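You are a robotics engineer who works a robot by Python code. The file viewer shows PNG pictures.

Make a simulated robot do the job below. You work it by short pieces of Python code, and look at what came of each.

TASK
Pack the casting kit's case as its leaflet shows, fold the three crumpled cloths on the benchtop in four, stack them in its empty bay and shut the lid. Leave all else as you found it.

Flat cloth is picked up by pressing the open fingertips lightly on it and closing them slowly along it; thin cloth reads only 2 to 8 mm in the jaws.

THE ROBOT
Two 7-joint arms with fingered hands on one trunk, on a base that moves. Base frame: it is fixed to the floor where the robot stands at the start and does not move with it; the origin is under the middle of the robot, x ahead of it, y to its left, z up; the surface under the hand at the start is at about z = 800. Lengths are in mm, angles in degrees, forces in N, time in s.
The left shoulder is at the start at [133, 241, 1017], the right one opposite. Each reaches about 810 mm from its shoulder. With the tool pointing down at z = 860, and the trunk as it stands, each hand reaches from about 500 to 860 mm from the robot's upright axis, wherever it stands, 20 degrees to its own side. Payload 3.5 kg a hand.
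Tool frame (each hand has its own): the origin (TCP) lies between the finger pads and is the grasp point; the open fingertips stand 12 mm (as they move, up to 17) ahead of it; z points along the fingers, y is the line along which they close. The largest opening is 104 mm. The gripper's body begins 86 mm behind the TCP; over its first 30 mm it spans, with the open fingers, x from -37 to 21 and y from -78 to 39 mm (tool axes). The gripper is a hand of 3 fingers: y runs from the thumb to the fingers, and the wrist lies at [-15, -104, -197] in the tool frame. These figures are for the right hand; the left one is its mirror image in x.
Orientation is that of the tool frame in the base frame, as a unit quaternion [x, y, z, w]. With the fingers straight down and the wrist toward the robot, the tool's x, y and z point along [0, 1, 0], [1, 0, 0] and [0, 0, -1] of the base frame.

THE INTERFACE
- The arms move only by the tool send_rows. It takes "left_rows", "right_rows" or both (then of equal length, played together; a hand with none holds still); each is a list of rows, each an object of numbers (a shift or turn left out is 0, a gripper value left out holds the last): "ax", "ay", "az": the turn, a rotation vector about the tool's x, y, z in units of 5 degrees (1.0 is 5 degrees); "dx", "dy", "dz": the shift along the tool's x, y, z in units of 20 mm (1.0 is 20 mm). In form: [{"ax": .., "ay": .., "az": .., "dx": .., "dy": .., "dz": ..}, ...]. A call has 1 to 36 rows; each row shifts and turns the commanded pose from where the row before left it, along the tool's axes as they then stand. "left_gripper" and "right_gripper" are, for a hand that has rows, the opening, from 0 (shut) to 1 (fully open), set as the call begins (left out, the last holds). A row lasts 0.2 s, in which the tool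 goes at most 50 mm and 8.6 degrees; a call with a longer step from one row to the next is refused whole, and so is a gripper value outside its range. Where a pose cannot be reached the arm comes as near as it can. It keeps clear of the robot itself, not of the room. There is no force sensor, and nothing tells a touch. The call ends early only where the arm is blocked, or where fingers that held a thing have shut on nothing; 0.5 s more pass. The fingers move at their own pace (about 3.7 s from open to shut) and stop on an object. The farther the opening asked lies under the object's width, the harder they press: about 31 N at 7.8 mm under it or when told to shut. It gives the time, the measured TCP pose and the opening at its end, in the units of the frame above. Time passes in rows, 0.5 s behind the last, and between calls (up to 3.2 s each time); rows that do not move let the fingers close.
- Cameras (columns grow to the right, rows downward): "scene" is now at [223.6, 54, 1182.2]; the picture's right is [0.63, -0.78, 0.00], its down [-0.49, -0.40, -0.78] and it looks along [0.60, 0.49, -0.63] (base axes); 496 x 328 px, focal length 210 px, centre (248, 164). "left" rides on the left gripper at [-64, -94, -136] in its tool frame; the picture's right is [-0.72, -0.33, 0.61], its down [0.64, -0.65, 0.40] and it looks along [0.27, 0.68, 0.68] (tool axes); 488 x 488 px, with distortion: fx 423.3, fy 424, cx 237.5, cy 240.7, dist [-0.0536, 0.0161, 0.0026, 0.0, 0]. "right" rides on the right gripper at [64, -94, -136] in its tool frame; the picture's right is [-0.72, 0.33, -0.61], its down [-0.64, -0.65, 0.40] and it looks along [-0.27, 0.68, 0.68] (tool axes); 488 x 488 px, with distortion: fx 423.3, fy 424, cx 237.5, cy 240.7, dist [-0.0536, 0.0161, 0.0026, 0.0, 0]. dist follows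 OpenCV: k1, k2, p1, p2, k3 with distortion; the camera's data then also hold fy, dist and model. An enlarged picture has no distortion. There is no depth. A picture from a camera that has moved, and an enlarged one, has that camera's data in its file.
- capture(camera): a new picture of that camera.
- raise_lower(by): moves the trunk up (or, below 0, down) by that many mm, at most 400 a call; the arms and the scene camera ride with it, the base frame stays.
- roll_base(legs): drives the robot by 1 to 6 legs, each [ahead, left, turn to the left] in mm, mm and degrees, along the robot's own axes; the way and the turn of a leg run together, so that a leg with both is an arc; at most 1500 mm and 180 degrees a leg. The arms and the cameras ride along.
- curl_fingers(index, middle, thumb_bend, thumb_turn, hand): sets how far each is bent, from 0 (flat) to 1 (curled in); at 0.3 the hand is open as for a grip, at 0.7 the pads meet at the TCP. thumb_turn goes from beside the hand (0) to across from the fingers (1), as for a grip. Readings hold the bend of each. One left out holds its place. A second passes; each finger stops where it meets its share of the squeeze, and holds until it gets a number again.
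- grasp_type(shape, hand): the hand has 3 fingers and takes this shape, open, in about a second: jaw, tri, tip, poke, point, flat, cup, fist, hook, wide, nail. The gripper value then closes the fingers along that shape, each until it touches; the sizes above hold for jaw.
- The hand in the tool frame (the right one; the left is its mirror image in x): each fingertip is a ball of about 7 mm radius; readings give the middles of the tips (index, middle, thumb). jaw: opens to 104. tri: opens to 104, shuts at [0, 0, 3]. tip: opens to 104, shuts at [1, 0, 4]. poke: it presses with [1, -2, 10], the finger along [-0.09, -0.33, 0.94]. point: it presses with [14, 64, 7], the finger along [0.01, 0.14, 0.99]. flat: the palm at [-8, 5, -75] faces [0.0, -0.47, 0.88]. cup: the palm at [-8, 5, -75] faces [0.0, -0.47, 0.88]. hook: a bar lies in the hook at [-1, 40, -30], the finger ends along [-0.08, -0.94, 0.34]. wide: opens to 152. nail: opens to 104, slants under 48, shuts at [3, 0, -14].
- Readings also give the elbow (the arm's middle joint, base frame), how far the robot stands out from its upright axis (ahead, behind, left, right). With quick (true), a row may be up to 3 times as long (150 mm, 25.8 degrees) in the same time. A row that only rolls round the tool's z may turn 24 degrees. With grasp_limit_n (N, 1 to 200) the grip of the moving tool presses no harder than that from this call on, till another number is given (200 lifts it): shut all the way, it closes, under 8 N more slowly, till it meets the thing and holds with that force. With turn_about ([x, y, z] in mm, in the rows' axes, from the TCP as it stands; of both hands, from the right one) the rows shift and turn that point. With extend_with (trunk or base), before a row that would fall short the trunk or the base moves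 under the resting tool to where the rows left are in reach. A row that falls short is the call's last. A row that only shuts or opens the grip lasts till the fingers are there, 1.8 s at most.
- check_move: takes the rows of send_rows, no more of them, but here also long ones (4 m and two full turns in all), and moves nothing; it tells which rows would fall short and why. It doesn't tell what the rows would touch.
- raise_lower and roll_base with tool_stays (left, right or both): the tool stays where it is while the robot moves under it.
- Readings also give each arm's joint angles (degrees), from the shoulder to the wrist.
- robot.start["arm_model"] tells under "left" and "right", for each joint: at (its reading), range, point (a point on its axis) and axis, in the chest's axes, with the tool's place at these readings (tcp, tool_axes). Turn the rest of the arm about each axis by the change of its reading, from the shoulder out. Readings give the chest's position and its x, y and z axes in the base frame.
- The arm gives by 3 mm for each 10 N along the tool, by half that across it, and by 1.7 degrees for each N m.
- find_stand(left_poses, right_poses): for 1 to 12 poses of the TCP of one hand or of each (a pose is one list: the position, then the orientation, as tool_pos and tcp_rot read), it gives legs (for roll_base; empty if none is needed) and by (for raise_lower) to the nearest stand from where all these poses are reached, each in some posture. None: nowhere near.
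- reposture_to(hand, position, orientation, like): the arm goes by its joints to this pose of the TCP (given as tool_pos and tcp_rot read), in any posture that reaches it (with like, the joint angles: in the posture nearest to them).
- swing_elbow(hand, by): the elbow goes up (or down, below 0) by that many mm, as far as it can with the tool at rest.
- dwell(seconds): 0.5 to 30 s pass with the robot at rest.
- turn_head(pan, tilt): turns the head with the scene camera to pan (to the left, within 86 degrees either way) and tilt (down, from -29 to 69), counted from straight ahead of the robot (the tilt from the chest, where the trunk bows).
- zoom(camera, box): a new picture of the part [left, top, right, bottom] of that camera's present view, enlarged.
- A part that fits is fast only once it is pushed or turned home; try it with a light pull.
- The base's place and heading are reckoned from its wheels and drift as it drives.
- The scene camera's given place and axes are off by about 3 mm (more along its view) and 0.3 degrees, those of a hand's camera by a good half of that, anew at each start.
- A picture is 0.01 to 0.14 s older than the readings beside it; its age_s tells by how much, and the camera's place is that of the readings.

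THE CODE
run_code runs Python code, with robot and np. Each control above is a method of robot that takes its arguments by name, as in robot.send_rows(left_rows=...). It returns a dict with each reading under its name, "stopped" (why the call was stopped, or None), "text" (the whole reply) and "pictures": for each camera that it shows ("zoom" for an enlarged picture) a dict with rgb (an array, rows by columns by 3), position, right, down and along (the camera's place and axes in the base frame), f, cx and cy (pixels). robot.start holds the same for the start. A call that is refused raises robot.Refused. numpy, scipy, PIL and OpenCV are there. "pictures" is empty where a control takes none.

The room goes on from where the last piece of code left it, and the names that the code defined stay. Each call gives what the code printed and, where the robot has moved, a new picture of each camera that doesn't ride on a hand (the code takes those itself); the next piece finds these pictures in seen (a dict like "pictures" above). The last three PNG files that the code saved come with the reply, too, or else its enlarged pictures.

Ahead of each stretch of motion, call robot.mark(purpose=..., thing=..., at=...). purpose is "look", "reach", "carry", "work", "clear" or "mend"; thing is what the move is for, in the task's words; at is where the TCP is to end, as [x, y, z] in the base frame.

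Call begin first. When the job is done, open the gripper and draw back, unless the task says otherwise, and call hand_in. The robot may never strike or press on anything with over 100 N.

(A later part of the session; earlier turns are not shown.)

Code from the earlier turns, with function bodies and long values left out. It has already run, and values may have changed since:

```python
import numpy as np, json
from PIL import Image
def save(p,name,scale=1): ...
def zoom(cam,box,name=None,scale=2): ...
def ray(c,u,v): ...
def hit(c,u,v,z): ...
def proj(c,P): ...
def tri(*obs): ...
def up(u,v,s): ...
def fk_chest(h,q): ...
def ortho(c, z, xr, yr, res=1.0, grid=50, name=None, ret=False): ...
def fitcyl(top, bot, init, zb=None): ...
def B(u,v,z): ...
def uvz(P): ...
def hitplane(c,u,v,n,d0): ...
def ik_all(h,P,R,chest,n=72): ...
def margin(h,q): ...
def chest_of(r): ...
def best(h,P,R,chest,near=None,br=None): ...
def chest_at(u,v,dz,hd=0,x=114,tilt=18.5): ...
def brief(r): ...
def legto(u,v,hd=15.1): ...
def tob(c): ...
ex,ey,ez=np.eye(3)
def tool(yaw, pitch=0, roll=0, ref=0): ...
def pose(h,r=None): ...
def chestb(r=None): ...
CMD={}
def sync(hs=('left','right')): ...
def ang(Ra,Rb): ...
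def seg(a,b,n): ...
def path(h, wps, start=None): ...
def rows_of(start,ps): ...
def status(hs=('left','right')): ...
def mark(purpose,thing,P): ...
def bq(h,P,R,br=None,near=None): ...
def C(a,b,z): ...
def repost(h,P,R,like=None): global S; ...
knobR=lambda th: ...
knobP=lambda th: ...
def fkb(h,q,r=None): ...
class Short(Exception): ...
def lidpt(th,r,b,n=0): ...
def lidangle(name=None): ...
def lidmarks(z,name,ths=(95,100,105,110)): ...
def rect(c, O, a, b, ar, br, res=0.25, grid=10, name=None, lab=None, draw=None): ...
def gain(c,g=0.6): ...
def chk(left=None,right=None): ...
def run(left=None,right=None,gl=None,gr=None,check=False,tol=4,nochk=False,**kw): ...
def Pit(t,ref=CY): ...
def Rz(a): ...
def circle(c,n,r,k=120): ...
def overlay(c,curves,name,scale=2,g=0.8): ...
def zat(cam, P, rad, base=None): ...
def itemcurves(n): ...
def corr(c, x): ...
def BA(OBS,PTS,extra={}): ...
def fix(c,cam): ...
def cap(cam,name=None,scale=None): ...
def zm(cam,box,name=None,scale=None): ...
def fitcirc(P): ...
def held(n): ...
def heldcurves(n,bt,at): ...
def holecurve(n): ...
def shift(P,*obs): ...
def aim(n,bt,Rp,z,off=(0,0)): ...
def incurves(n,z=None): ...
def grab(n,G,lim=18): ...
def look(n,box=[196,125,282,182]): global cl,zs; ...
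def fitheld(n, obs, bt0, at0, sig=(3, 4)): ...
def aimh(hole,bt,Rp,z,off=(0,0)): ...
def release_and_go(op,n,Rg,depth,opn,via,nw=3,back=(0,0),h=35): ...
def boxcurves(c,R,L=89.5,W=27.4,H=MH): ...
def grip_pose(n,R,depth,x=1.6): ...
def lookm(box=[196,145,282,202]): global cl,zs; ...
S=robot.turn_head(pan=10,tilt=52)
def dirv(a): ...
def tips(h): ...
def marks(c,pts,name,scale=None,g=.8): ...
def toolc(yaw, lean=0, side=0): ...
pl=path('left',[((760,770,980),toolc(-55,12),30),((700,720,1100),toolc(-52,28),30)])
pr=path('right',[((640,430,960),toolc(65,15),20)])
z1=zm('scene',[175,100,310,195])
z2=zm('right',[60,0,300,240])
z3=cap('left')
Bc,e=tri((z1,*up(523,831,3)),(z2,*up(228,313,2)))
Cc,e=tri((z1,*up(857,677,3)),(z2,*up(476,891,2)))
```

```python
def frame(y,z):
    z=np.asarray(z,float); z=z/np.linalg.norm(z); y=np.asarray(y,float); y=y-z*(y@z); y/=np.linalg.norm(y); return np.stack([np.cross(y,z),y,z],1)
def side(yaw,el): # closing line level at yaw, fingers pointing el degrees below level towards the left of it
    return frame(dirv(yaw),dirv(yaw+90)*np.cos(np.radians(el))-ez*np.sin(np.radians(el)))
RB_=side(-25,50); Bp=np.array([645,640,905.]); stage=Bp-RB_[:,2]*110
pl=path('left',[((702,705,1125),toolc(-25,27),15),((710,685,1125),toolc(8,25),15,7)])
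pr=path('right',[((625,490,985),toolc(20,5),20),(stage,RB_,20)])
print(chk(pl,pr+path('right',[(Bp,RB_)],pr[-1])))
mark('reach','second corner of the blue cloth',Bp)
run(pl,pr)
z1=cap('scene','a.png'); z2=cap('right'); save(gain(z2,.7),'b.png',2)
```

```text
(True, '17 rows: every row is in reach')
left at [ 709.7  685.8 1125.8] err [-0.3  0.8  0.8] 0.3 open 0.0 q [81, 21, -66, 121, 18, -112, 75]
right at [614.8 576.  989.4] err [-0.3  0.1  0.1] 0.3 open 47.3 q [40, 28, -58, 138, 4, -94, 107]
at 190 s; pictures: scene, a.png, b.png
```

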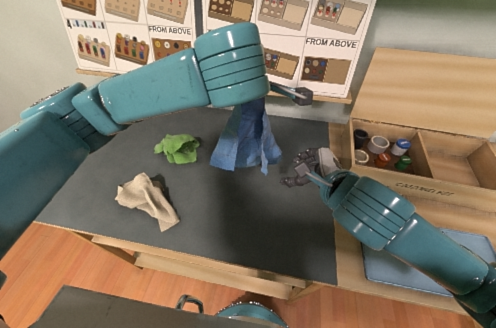

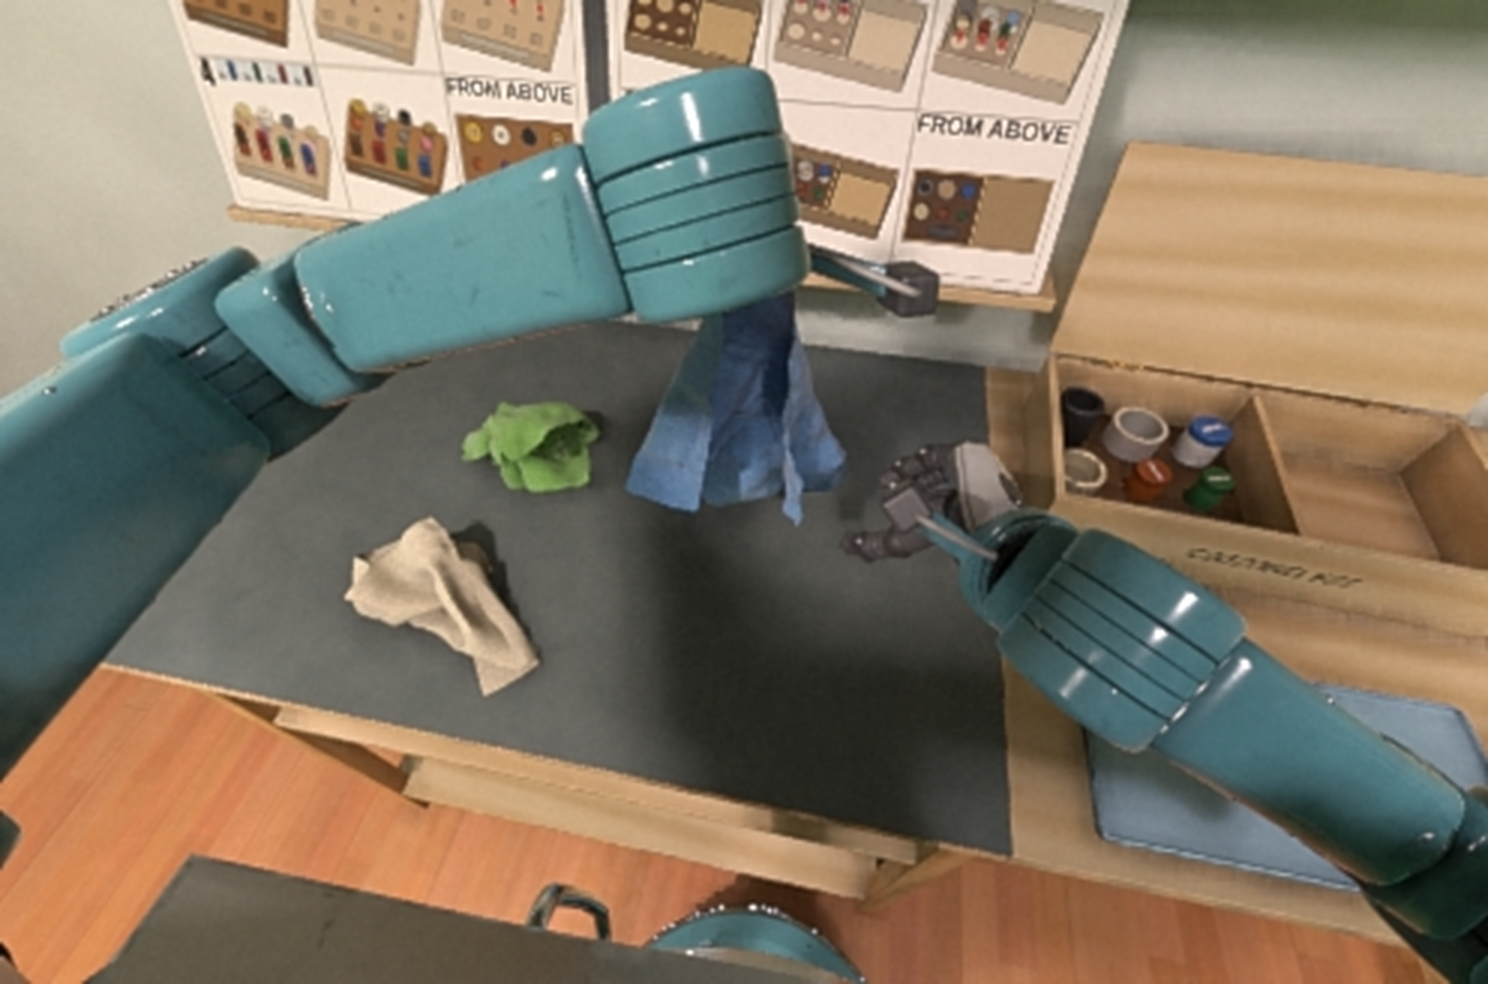

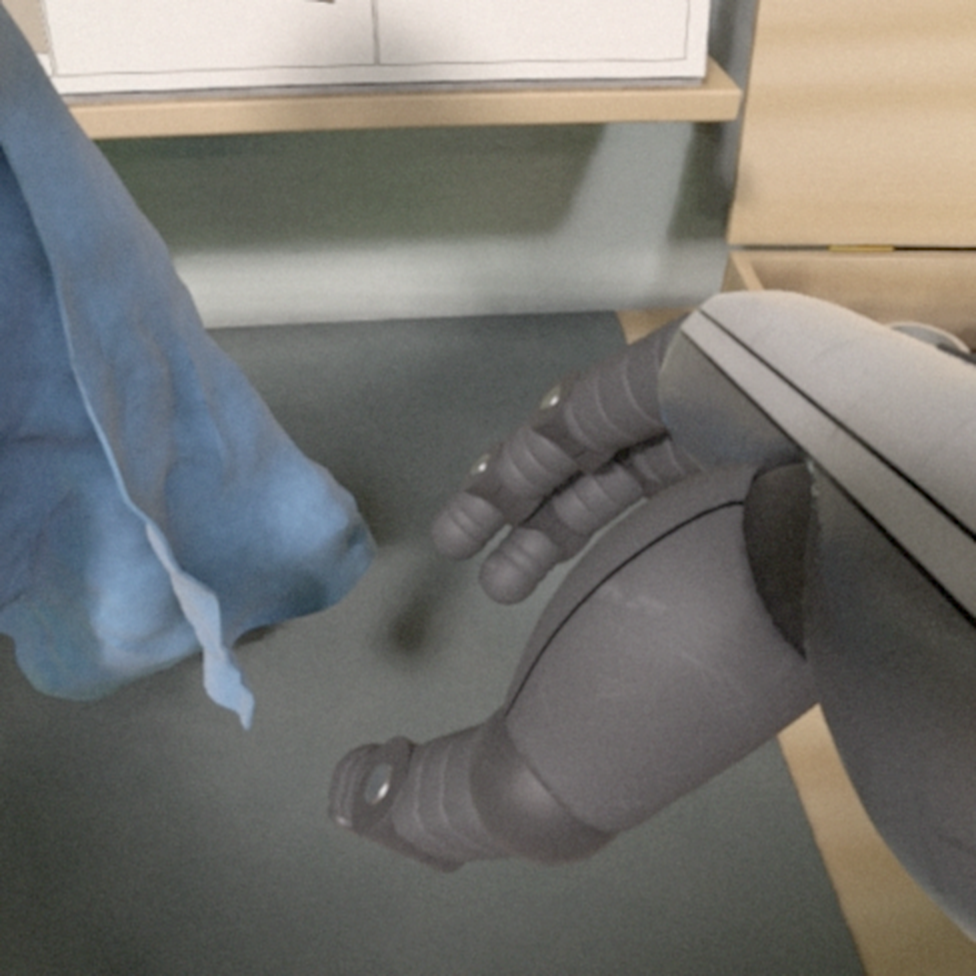

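```python
z1=zm('scene',[225,125,300,180]); save(gain(z1,.7),'a.png',3)
z2=zm('right',[0,190,210,400]); save(gain(z2,.7),'b.png',2)
```

```text
at 190 s; pictures: a.png, b.png
```

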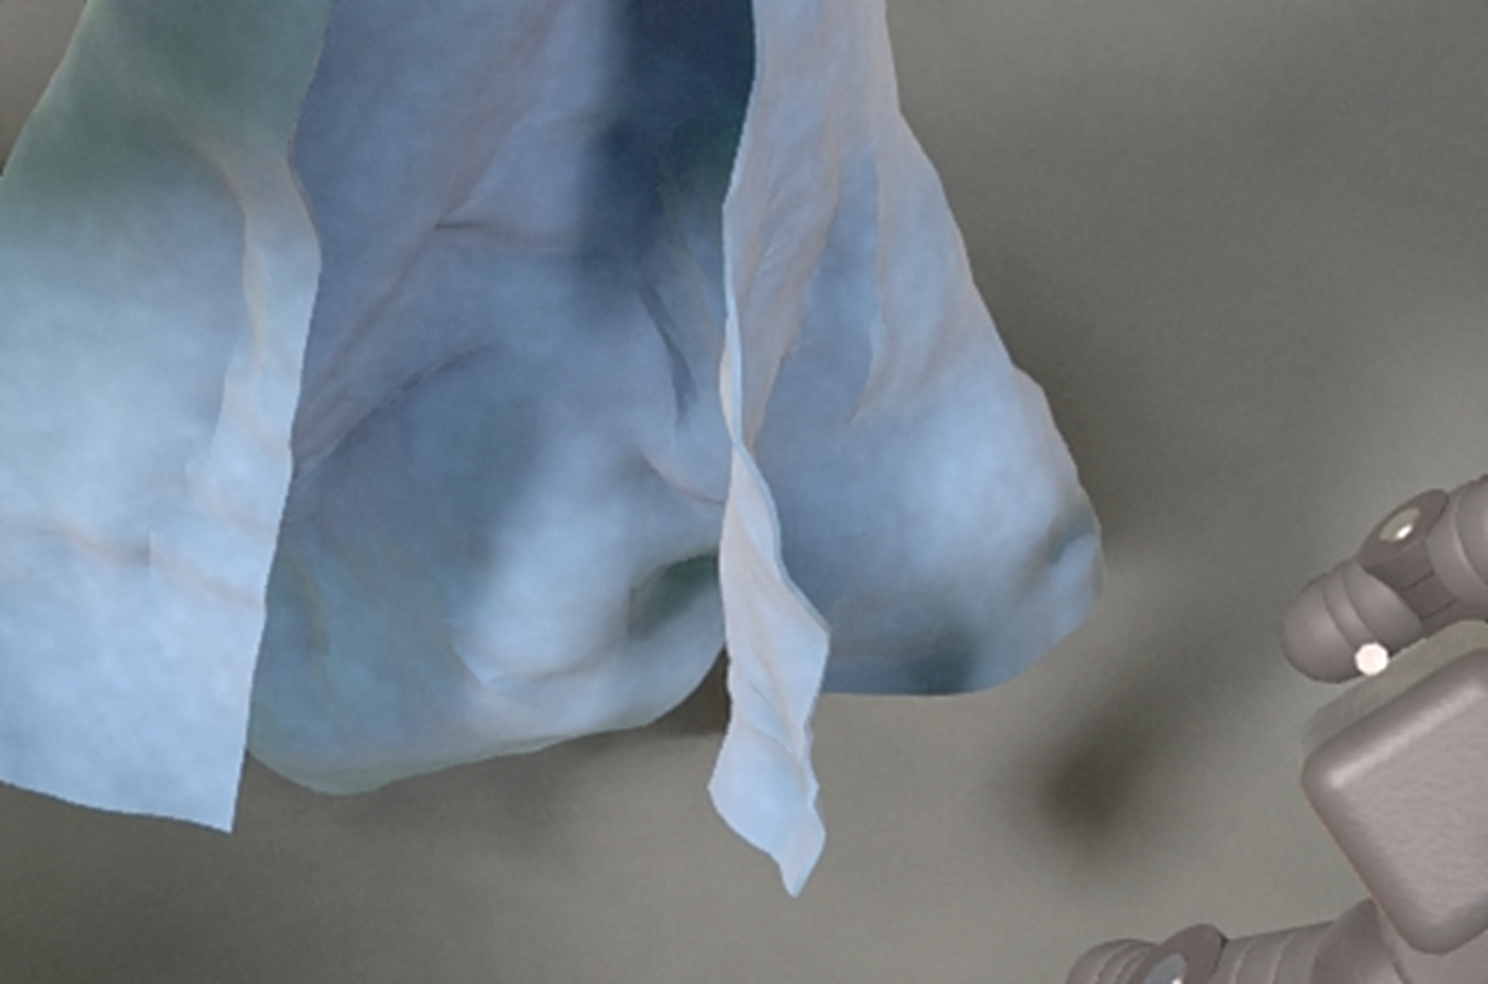

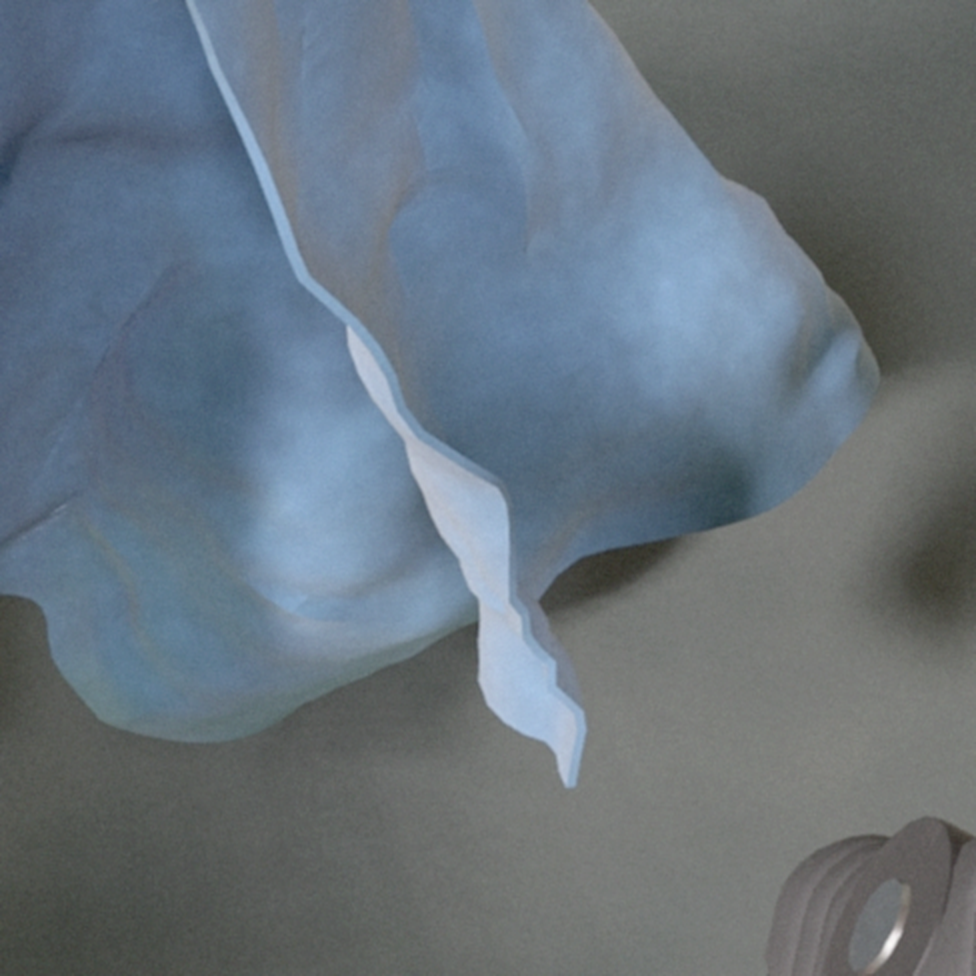

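```python
def onsphere(c,u,v,P0,r):
    o,d=ray(c,u,v); b=d@(o-P0); q=b*b-((o-P0)@(o-P0)-r*r); return o+d*(-b+np.sqrt(max(q,0))),o+d*(-b-np.sqrt(max(q,0)))
PL=pose('left')[0]
print(tri((z1,*up(795,896,3)),(z2,*up(571,787,2))),onsphere(z1,*up(795,896,3),PL,237)[0],onsphere(z2,*up(571,787,2),PL,237)[0])
for a,b in[((830,632),(505,485)),((709,790),(480,685)),((738,440),(408,432)),((724,205),(303,280)),((1104,570),(879,380))]: print(tri((z1,*up(*a,3)),(z2,*up(*b,2))))
print(z1['position'],z2['position'])
print('D',onsphere(z1,*up(231,832,3),PL,215))
```

```text
(array([656.01, 636.24, 896.91]), [1.2, 1.2]) [651.33 635.71 901.62] [655.03 635.88 900.65]
(array([664.18, 635.14, 951.66]), [1.1, 1.1])
(array([676.73, 652.12, 892.76]), [1.0, 1.0])
(array([693.8 , 653.37, 943.14]), [8.2, 8.2])
(array([703.7 , 660.21, 972.27]), [15.1, 15.1])
(array([732.06, 593.72, 892.36]), [0.0, 0.0])
[ 320.69  623.25 1371.91] [ 512.85  579.82 1132.9 ]
D (array([629.33, 717.08, 928.84]), array([ 494.91,  676.22, 1121.8 ]))
at 190 s; pictures: none, as the robot has not moved
```

```python
RB_=side(-40,45); Bp=np.array([668,642.5,913.])
run(right=path('right',[(Bp-RB_[:,2]*55,RB_,22),(Bp,RB_,14)]),gr=38)
z2=zat('right',Bp,60); save(gain(z2,.7),'b.png',2); z1=zat('scene',Bp,70); save(gain(z1,.7),'a.png',3)
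```

```text
right at [668.2 642.6 913. ] err [0.2 0.1 0. ] 0.3 open 37.2 q [36, 11, -66, 110, -18, -88, 123]
at 193 s; pictures: scene, b.png, a.png
```

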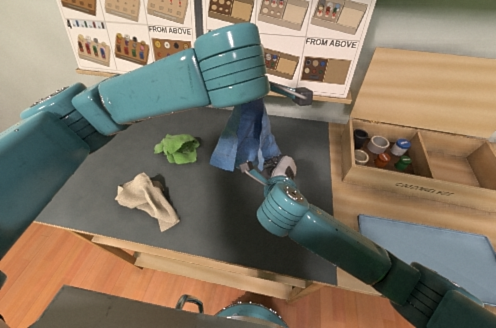

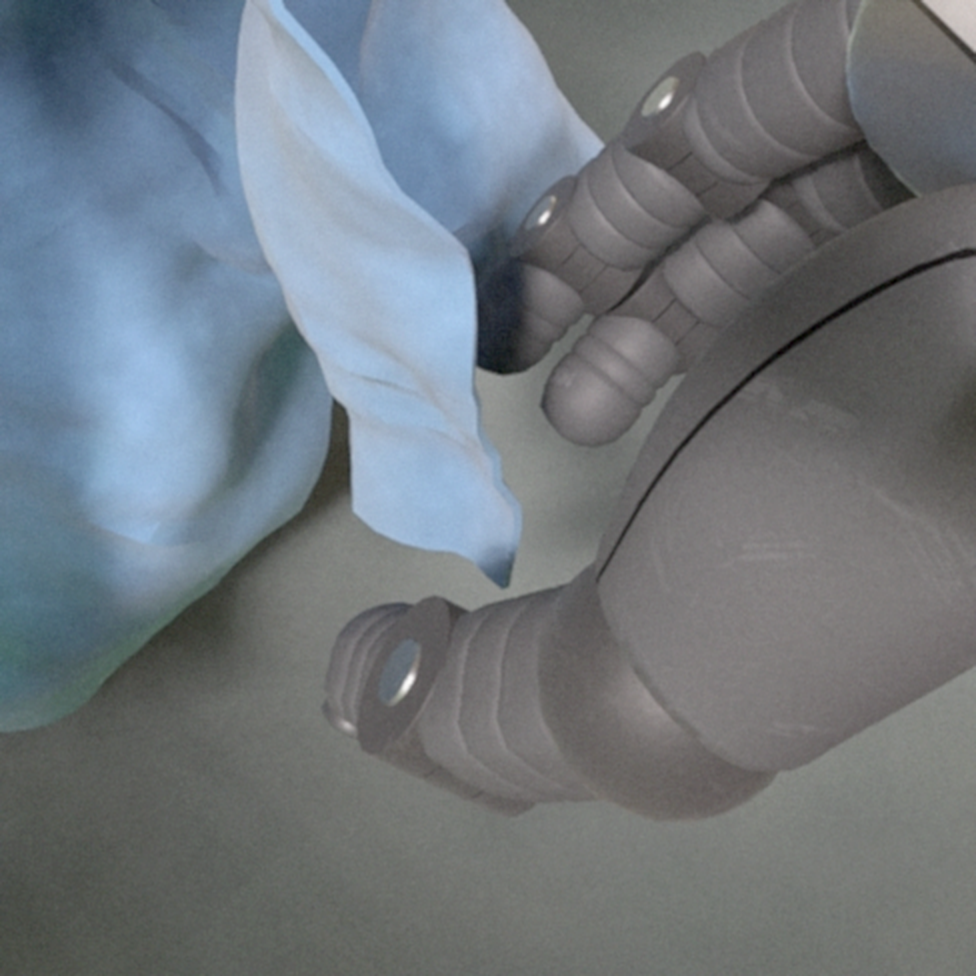

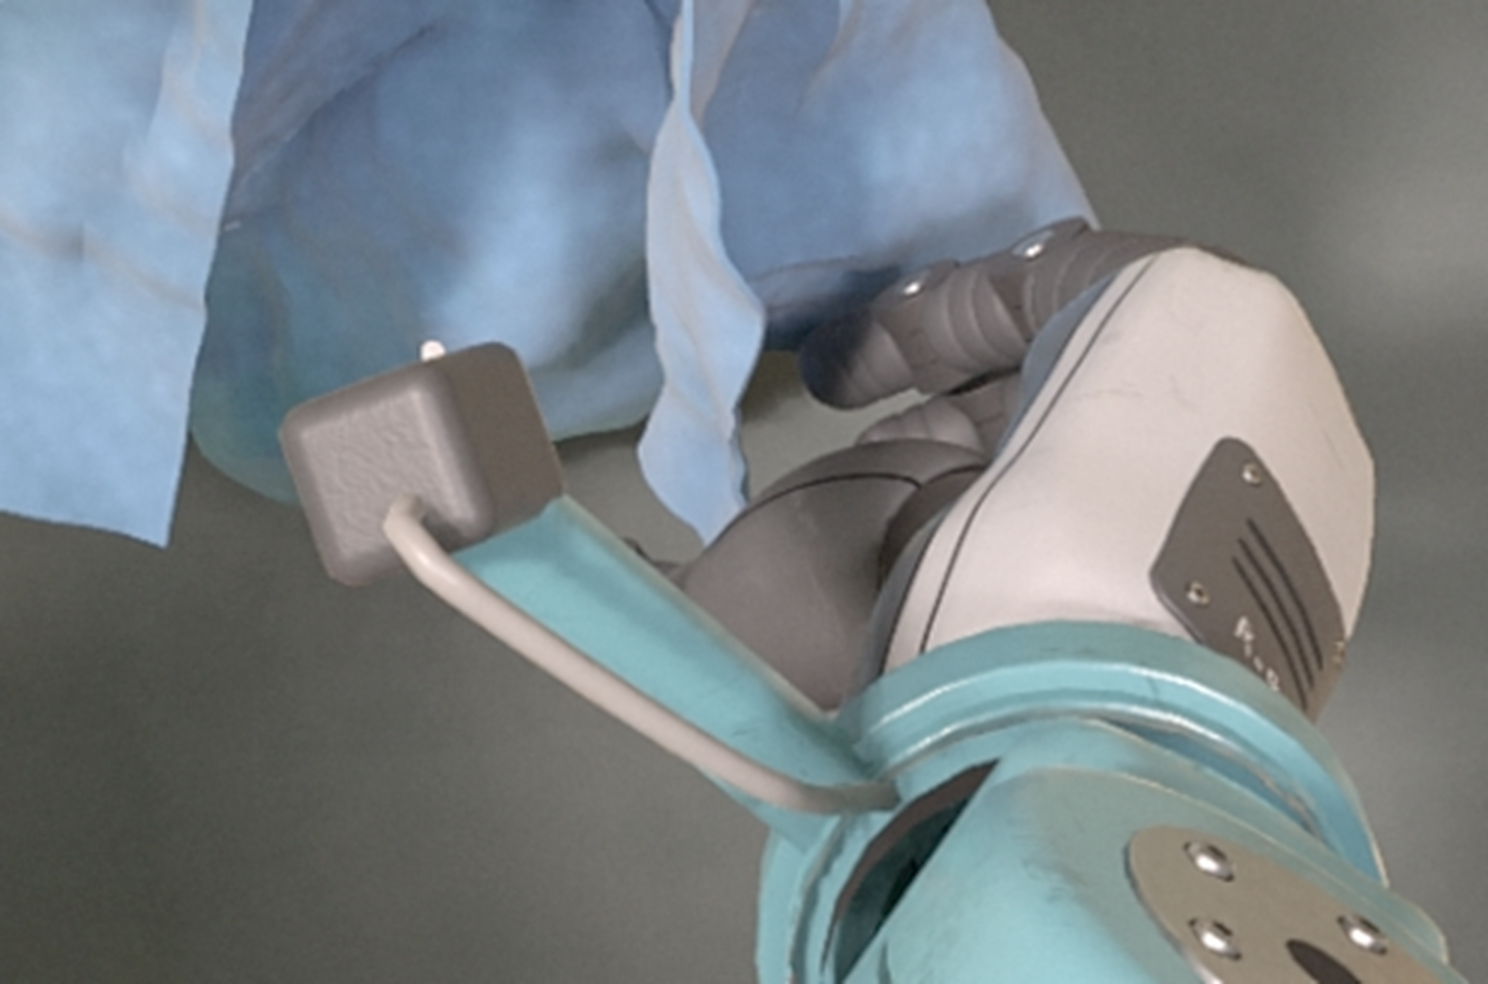

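```python
def rays(*rs):
    A=np.zeros((3,3));b=np.zeros(3)
    for o,d in rs: d=d/np.linalg.norm(d); M=np.eye(3)-np.outer(d,d);A+=M;b+=M@o
    return np.linalg.solve(A,b)
o0=np.array([512.85,579.82,1132.9]); Bn=rays((o0,np.array([655.03,635.88,900.65])-o0),ray(z2,*up(505,587,2))); P,R=pose('right'); print(Bn,R.T@(Bn-P))
if np.linalg.norm(Bn-[654,636,900])<10:
    run(right=[CMD['right']]*2,gr=0,grasp_limit_n=20); print(S['right_fingertips'])
    z2=zat('right',Bp,60); save(gain(z2,.7),'b.png',2)
```

```text
[670.93 641.41 880.21] [-22.69   2.98  23.67]
at 193 s; pictures: none, as the robot has not moved
```

```python
for a,b in[((708,546),(505,587)),((765,320),(470,255)),((638,455),(352,510))]:
    Q,e=tri((z1,*up(*a,3)),(z2,*up(*b,2))); print(Q,e,R.T@(Q-P),np.linalg.norm(Q-PL))
print(onsphere(z2,*up(505,587,2),PL,237)[0],R.T@(onsphere(z2,*up(505,587,2),PL,237)[0]-P))
print(ray(z1,*up(708,546,3))[1],ray(z2,*up(505,587,2))[1])
```

```text
[646.58 646.81 923.02] [0.1, 0.1] [ -0.45 -19.25 -14.62] 215.91520563666018
[654.32 642.63 964.38] [0.6, 0.6] [ 30.2  -10.74 -42.47] 176.0242539655205
[665.68 659.27 918.11] [1.3, 1.3] [ 11.44 -12.64   4.33] 213.9451588539745
[663.38 643.55 897.24] [-12.88  -4.23   9.42]
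[ 0.59  0.04 -0.81] [ 0.54 -0.1  -0.84]
at 193 s; pictures: none, as the robot has not moved
```

```python
Bp=Bp+RB_[:,2]*9
run(right=path('right',[(Bp,RB_,5)]),gr=0,grasp_limit_n=20); print(S['right_fingertips'])
if S['right_opening']>8: run(right=[CMD['right']]*3,nochk=True)
print(S['right_fingertips'],S['right_bend'])
z2=zat('right',Bp,60); save(gain(z2,.7),'b.png',2)
```

```text
right at [671.7 647.7 906.9] err [-0.4  0.3  0.3] 0.3 open 17.8 q [36, 10, -66, 108, -18, -86, 123]
[[6.4, 15.8, 4.1], [-11.2, 16.8, 3.7], [-0.1, -18.2, 2.5]]
right at [672.7 647.8 907. ] err [0.6 0.5 0.4] 0.3 open 0.0 q [36, 10, -66, 108, -18, -86, 123]
[[6.5, 2.6, 3.8], [-8.3, -3.1, 1.6], [0.4, -7.0, 2.4]] [0.7, 0.73, 0.7, 1.0]
at 196 s; pictures: scene, b.png
```

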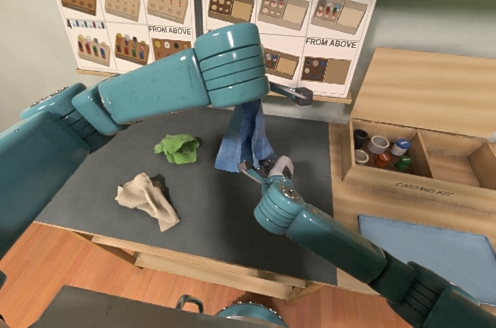

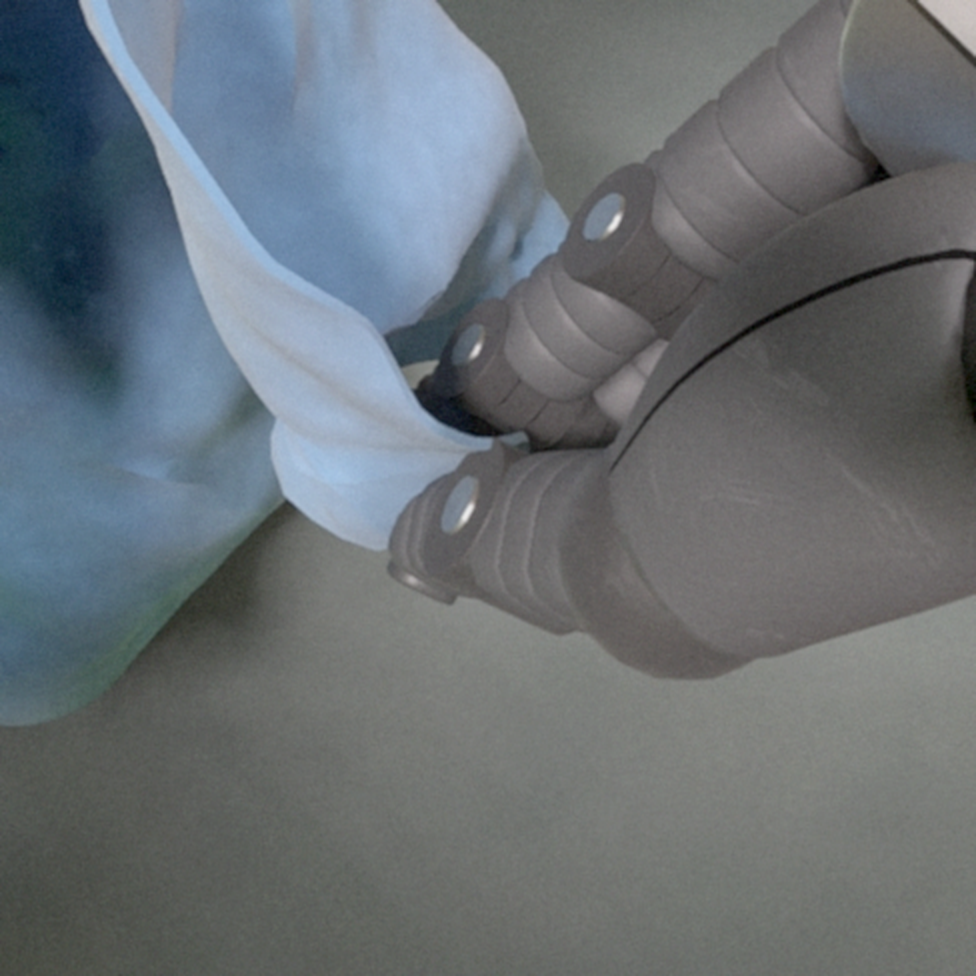

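```python
def pair(tl,tr,n,dist=None):
    # both hands to their aims in n rows, the line between them swinging at a set length
    a0,b0=CMD['left'],CMD['right']; L=seg(a0,(np.asarray(tl[0],float),tl[1]),n); R_=seg(b0,(np.asarray(tr[0],float),tr[1]),n)
    d0=np.linalg.norm(a0[0]-b0[0]); d1=np.linalg.norm(L[-1][0]-R_[-1][0]); out=[[],[]]
    for i,(a,b) in enumerate(zip(L,R_)):
        t=(i+1)/n; m=(a[0]+b[0])/2; e=a[0]-b[0]; d=np.linalg.norm(e); want=max(d,min(d0,d1)-(dist or 15)*np.sin(np.pi*t)) if 0<t<1 else d
        out[0].append((m+e/d*want/2,a[1])); out[1].append((m-e/d*want/2,b[1]))
    return out
tl=((715,760,1065),toolc(-30,10)); tr=((715,555,1065),toolc(30,10))
pl,pr=pair(tl,tr,14)
mark('work','blue cloth',tr[0])
run(pl,pr); print(S['left_fingertips'],S['right_fingertips'])
z1=zm('scene',[170,60,380,220],'a.png')
```

```text
left at [ 715.3  760.6 1065.9] err [0.3 0.6 0.9] 0.4 open 0.0 q [72, 48, -55, 115, 58, -70, 31]
right at [ 715.   555.1 1065.5] err [-0.   0.1  0.5] 0.2 open 0.0 q [78, 33, -64, 112, 49, -75, 43]
[[-6.5, 0.7, 4.2], [12.8, -1.5, 3.9], [-0.7, -12.7, 4.9]] [[7.8, 1.3, 4.7], [-9.5, -2.1, 1.6], [-1.3, -4.3, 1.2]]
at 201 s; pictures: scene, a.png
```

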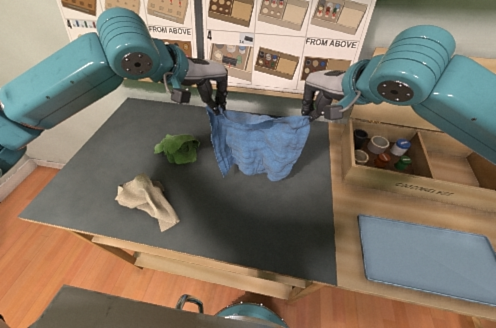

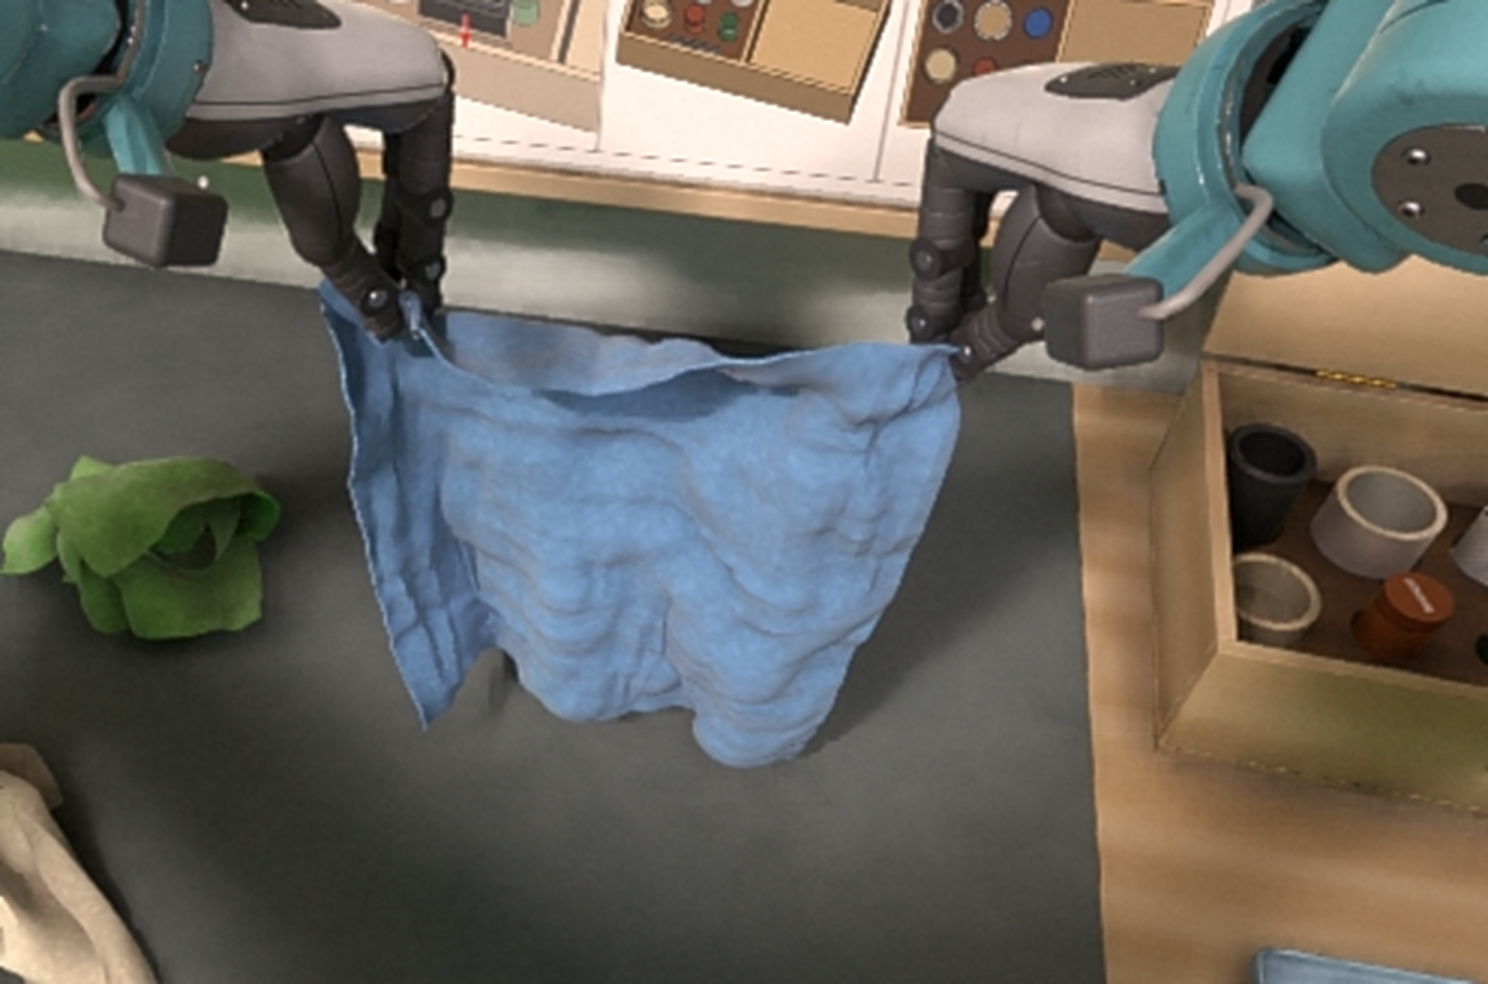

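```python
z1=zm('scene',[190,90,330,195]); save(gain(z1,.8),'a.png',3)
cl=cap('left'); cr=cap('right'); Image.fromarray(np.concatenate([gain(cl,.7)['rgb'],gain(cr,.7)['rgb']],1)).resize((1708,854),Image.LANCZOS).save('b.png')
```

```text
at 202 s; pictures: a.png, b.png
```

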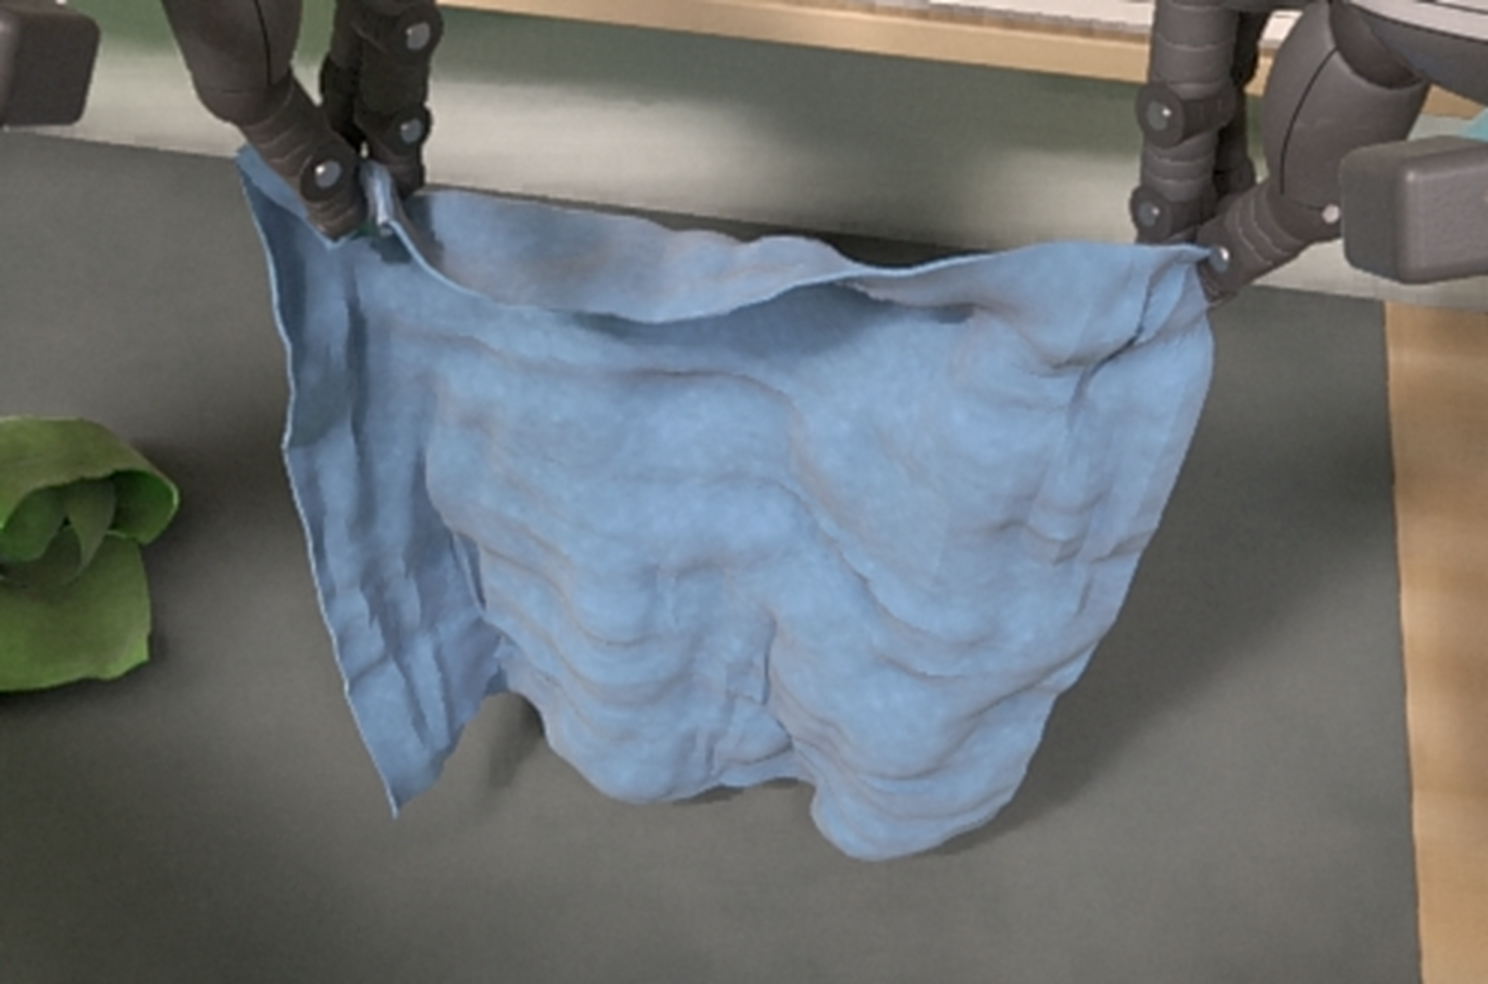

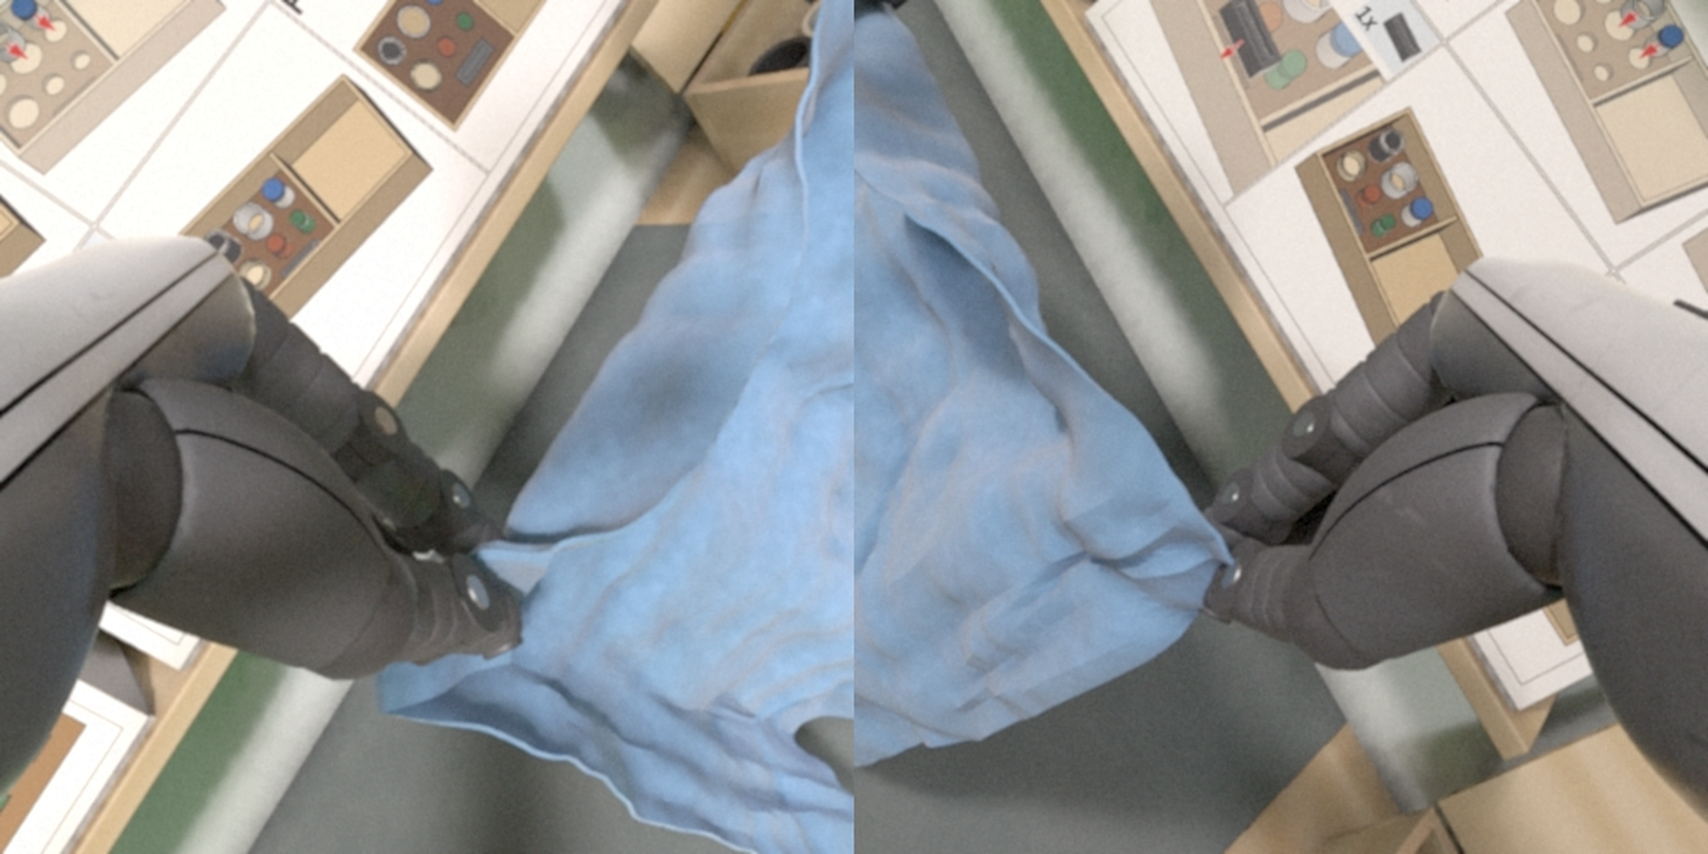

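```python
tl=((785,762,1050),toolc(-20,10)); tr=((785,538,1050),toolc(25,10))
pl,pr=pair(tl,tr,6)
run(pl,pr); print(S['left_fingertips'],S['right_fingertips'])
z1=zm('scene',[190,85,330,190]); save(gain(z1,.8),'a.png',3)
```

```text
left at [ 785.   761.7 1050.6] err [ 0.  -0.3  0.6] 0.2 open 0.0 q [74, 38, -58, 100, 49, -70, 34]
right at [ 785.2  537.2 1050.5] err [ 0.2 -0.8  0.5] 0.2 open 0.0 q [78, 29, -64, 96, 48, -69, 37]
[[-6.5, 0.7, 4.2], [13.2, -1.1, 3.5], [-0.7, -12.7, 4.9]] [[7.8, 1.3, 4.7], [-9.5, -2.1, 1.6], [-1.3, -4.3, 1.2]]
at 204 s; pictures: scene, a.png
```

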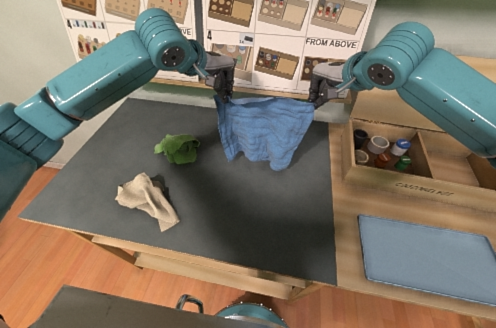

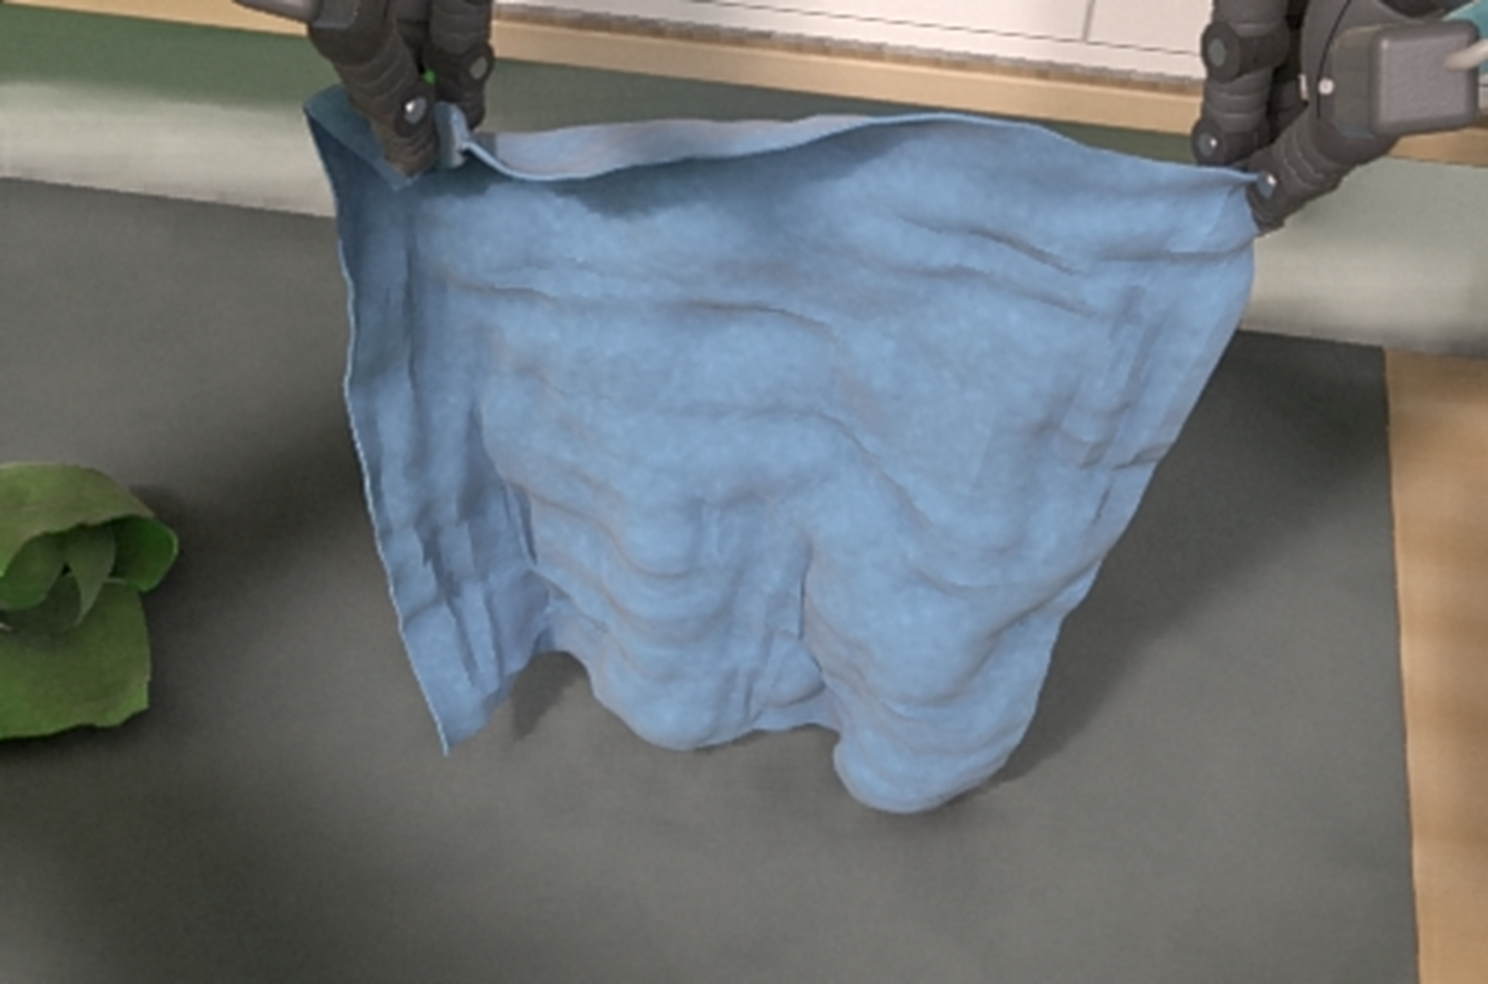

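```python
Rl,Rr=toolc(-25,5),toolc(28,5)
prof=[(750,1025),(690,965),(620,885),(565,835),(535,822)]
pl=path('left',[((u,762,z),Rl,32) for u,z in prof]); pr=path('right',[((u,538,z),Rr,32) for u,z in prof])
mark('work','blue cloth',(535,538,822))
run(pl,pr); print(S['left_fingertips'],S['right_fingertips'])
def top(name,c=None,z=802,ur=(900,430),vr=(900,420),res=0.5,box=None):
    c=c or zm('scene',box or [160,110,370,290]); rect(gain(c,.8),[0,0,z],ey,ex,vr,ur,res=res,grid=20,name=name); return c
z1=top('a.png')
```

```text
left at [535.  762.6 822.4] err [0.  0.6 0.4] 0.3 open 0.0 q [31, 56, -71, 133, 4, -60, 59]
right at [534.7 538.7 821.4] err [-0.3  0.7 -0.6] 0.3 open 0.0 q [42, 41, -84, 129, 3, -70, 64]
[[-6.5, 0.7, 4.2], [13.2, -1.1, 3.5], [-0.7, -12.7, 4.9]] [[7.8, 1.3, 4.7], [-9.5, -2.1, 1.6], [-1.3, -4.3, 1.2]]
at 208 s; pictures: scene, a.png
```

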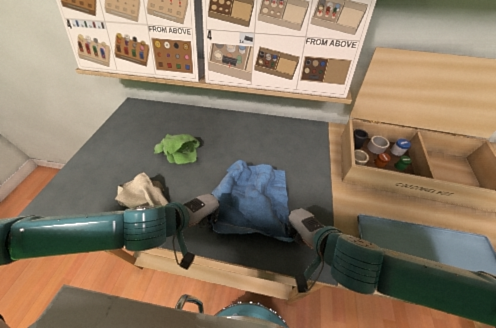

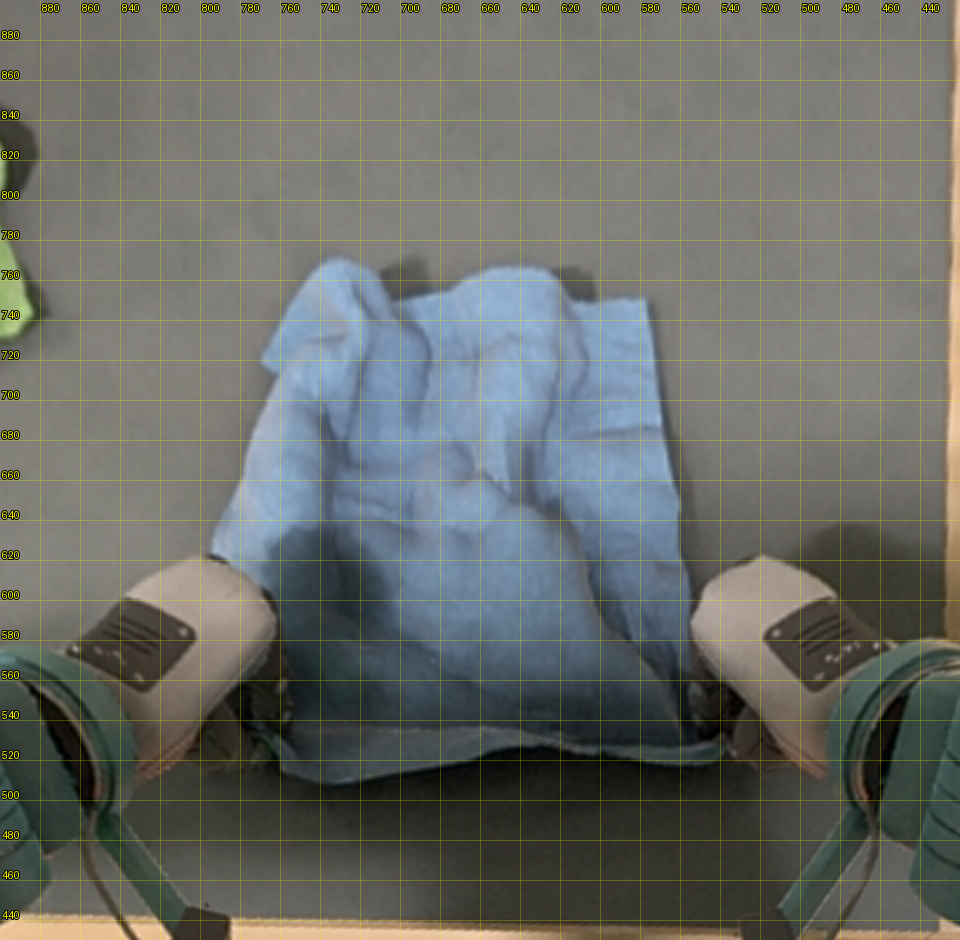

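```python
mark('clear','blue cloth',(640,480,920))
pl=path('left',[((535,762,817),Rl,10)]); pr=path('right',[((535,538,817),Rr,10)])
pl+=[pl[-1]]*4; pr+=[pr[-1]]*4
pl+=path('left',[((535,770,850),Rl,15),((650,830,915),toolc(-60,0),35)],pl[-1]); pr+=path('right',[((535,528,850),Rr,15),((650,490,915),toolc(60,0),35)],pr[-1])
run(pl,pr,gl=40,gr=40)
z1=top('a.png',box=[185,140,315,250],ur=(820,460),vr=(860,480),res=0.4)
cl=cap('left'); cr=cap('right'); Image.fromarray(np.concatenate([gain(cl,.7)['rgb'],gain(cr,.7)['rgb']],1)).resize((1708,854),Image.LANCZOS).save('b.png')
```

```text
left at [650.3 831.  916.3] err [0.3 1.  1.3] 0.1 open 39.1 q [66, 61, -72, 107, 86, -50, -21]
right at [650.4 489.6 915. ] err [ 0.4 -0.4  0. ] 0.2 open 41.0 q [74, 49, -83, 110, 72, -49, 2]
at 211 s; pictures: scene, a.png, b.png
```

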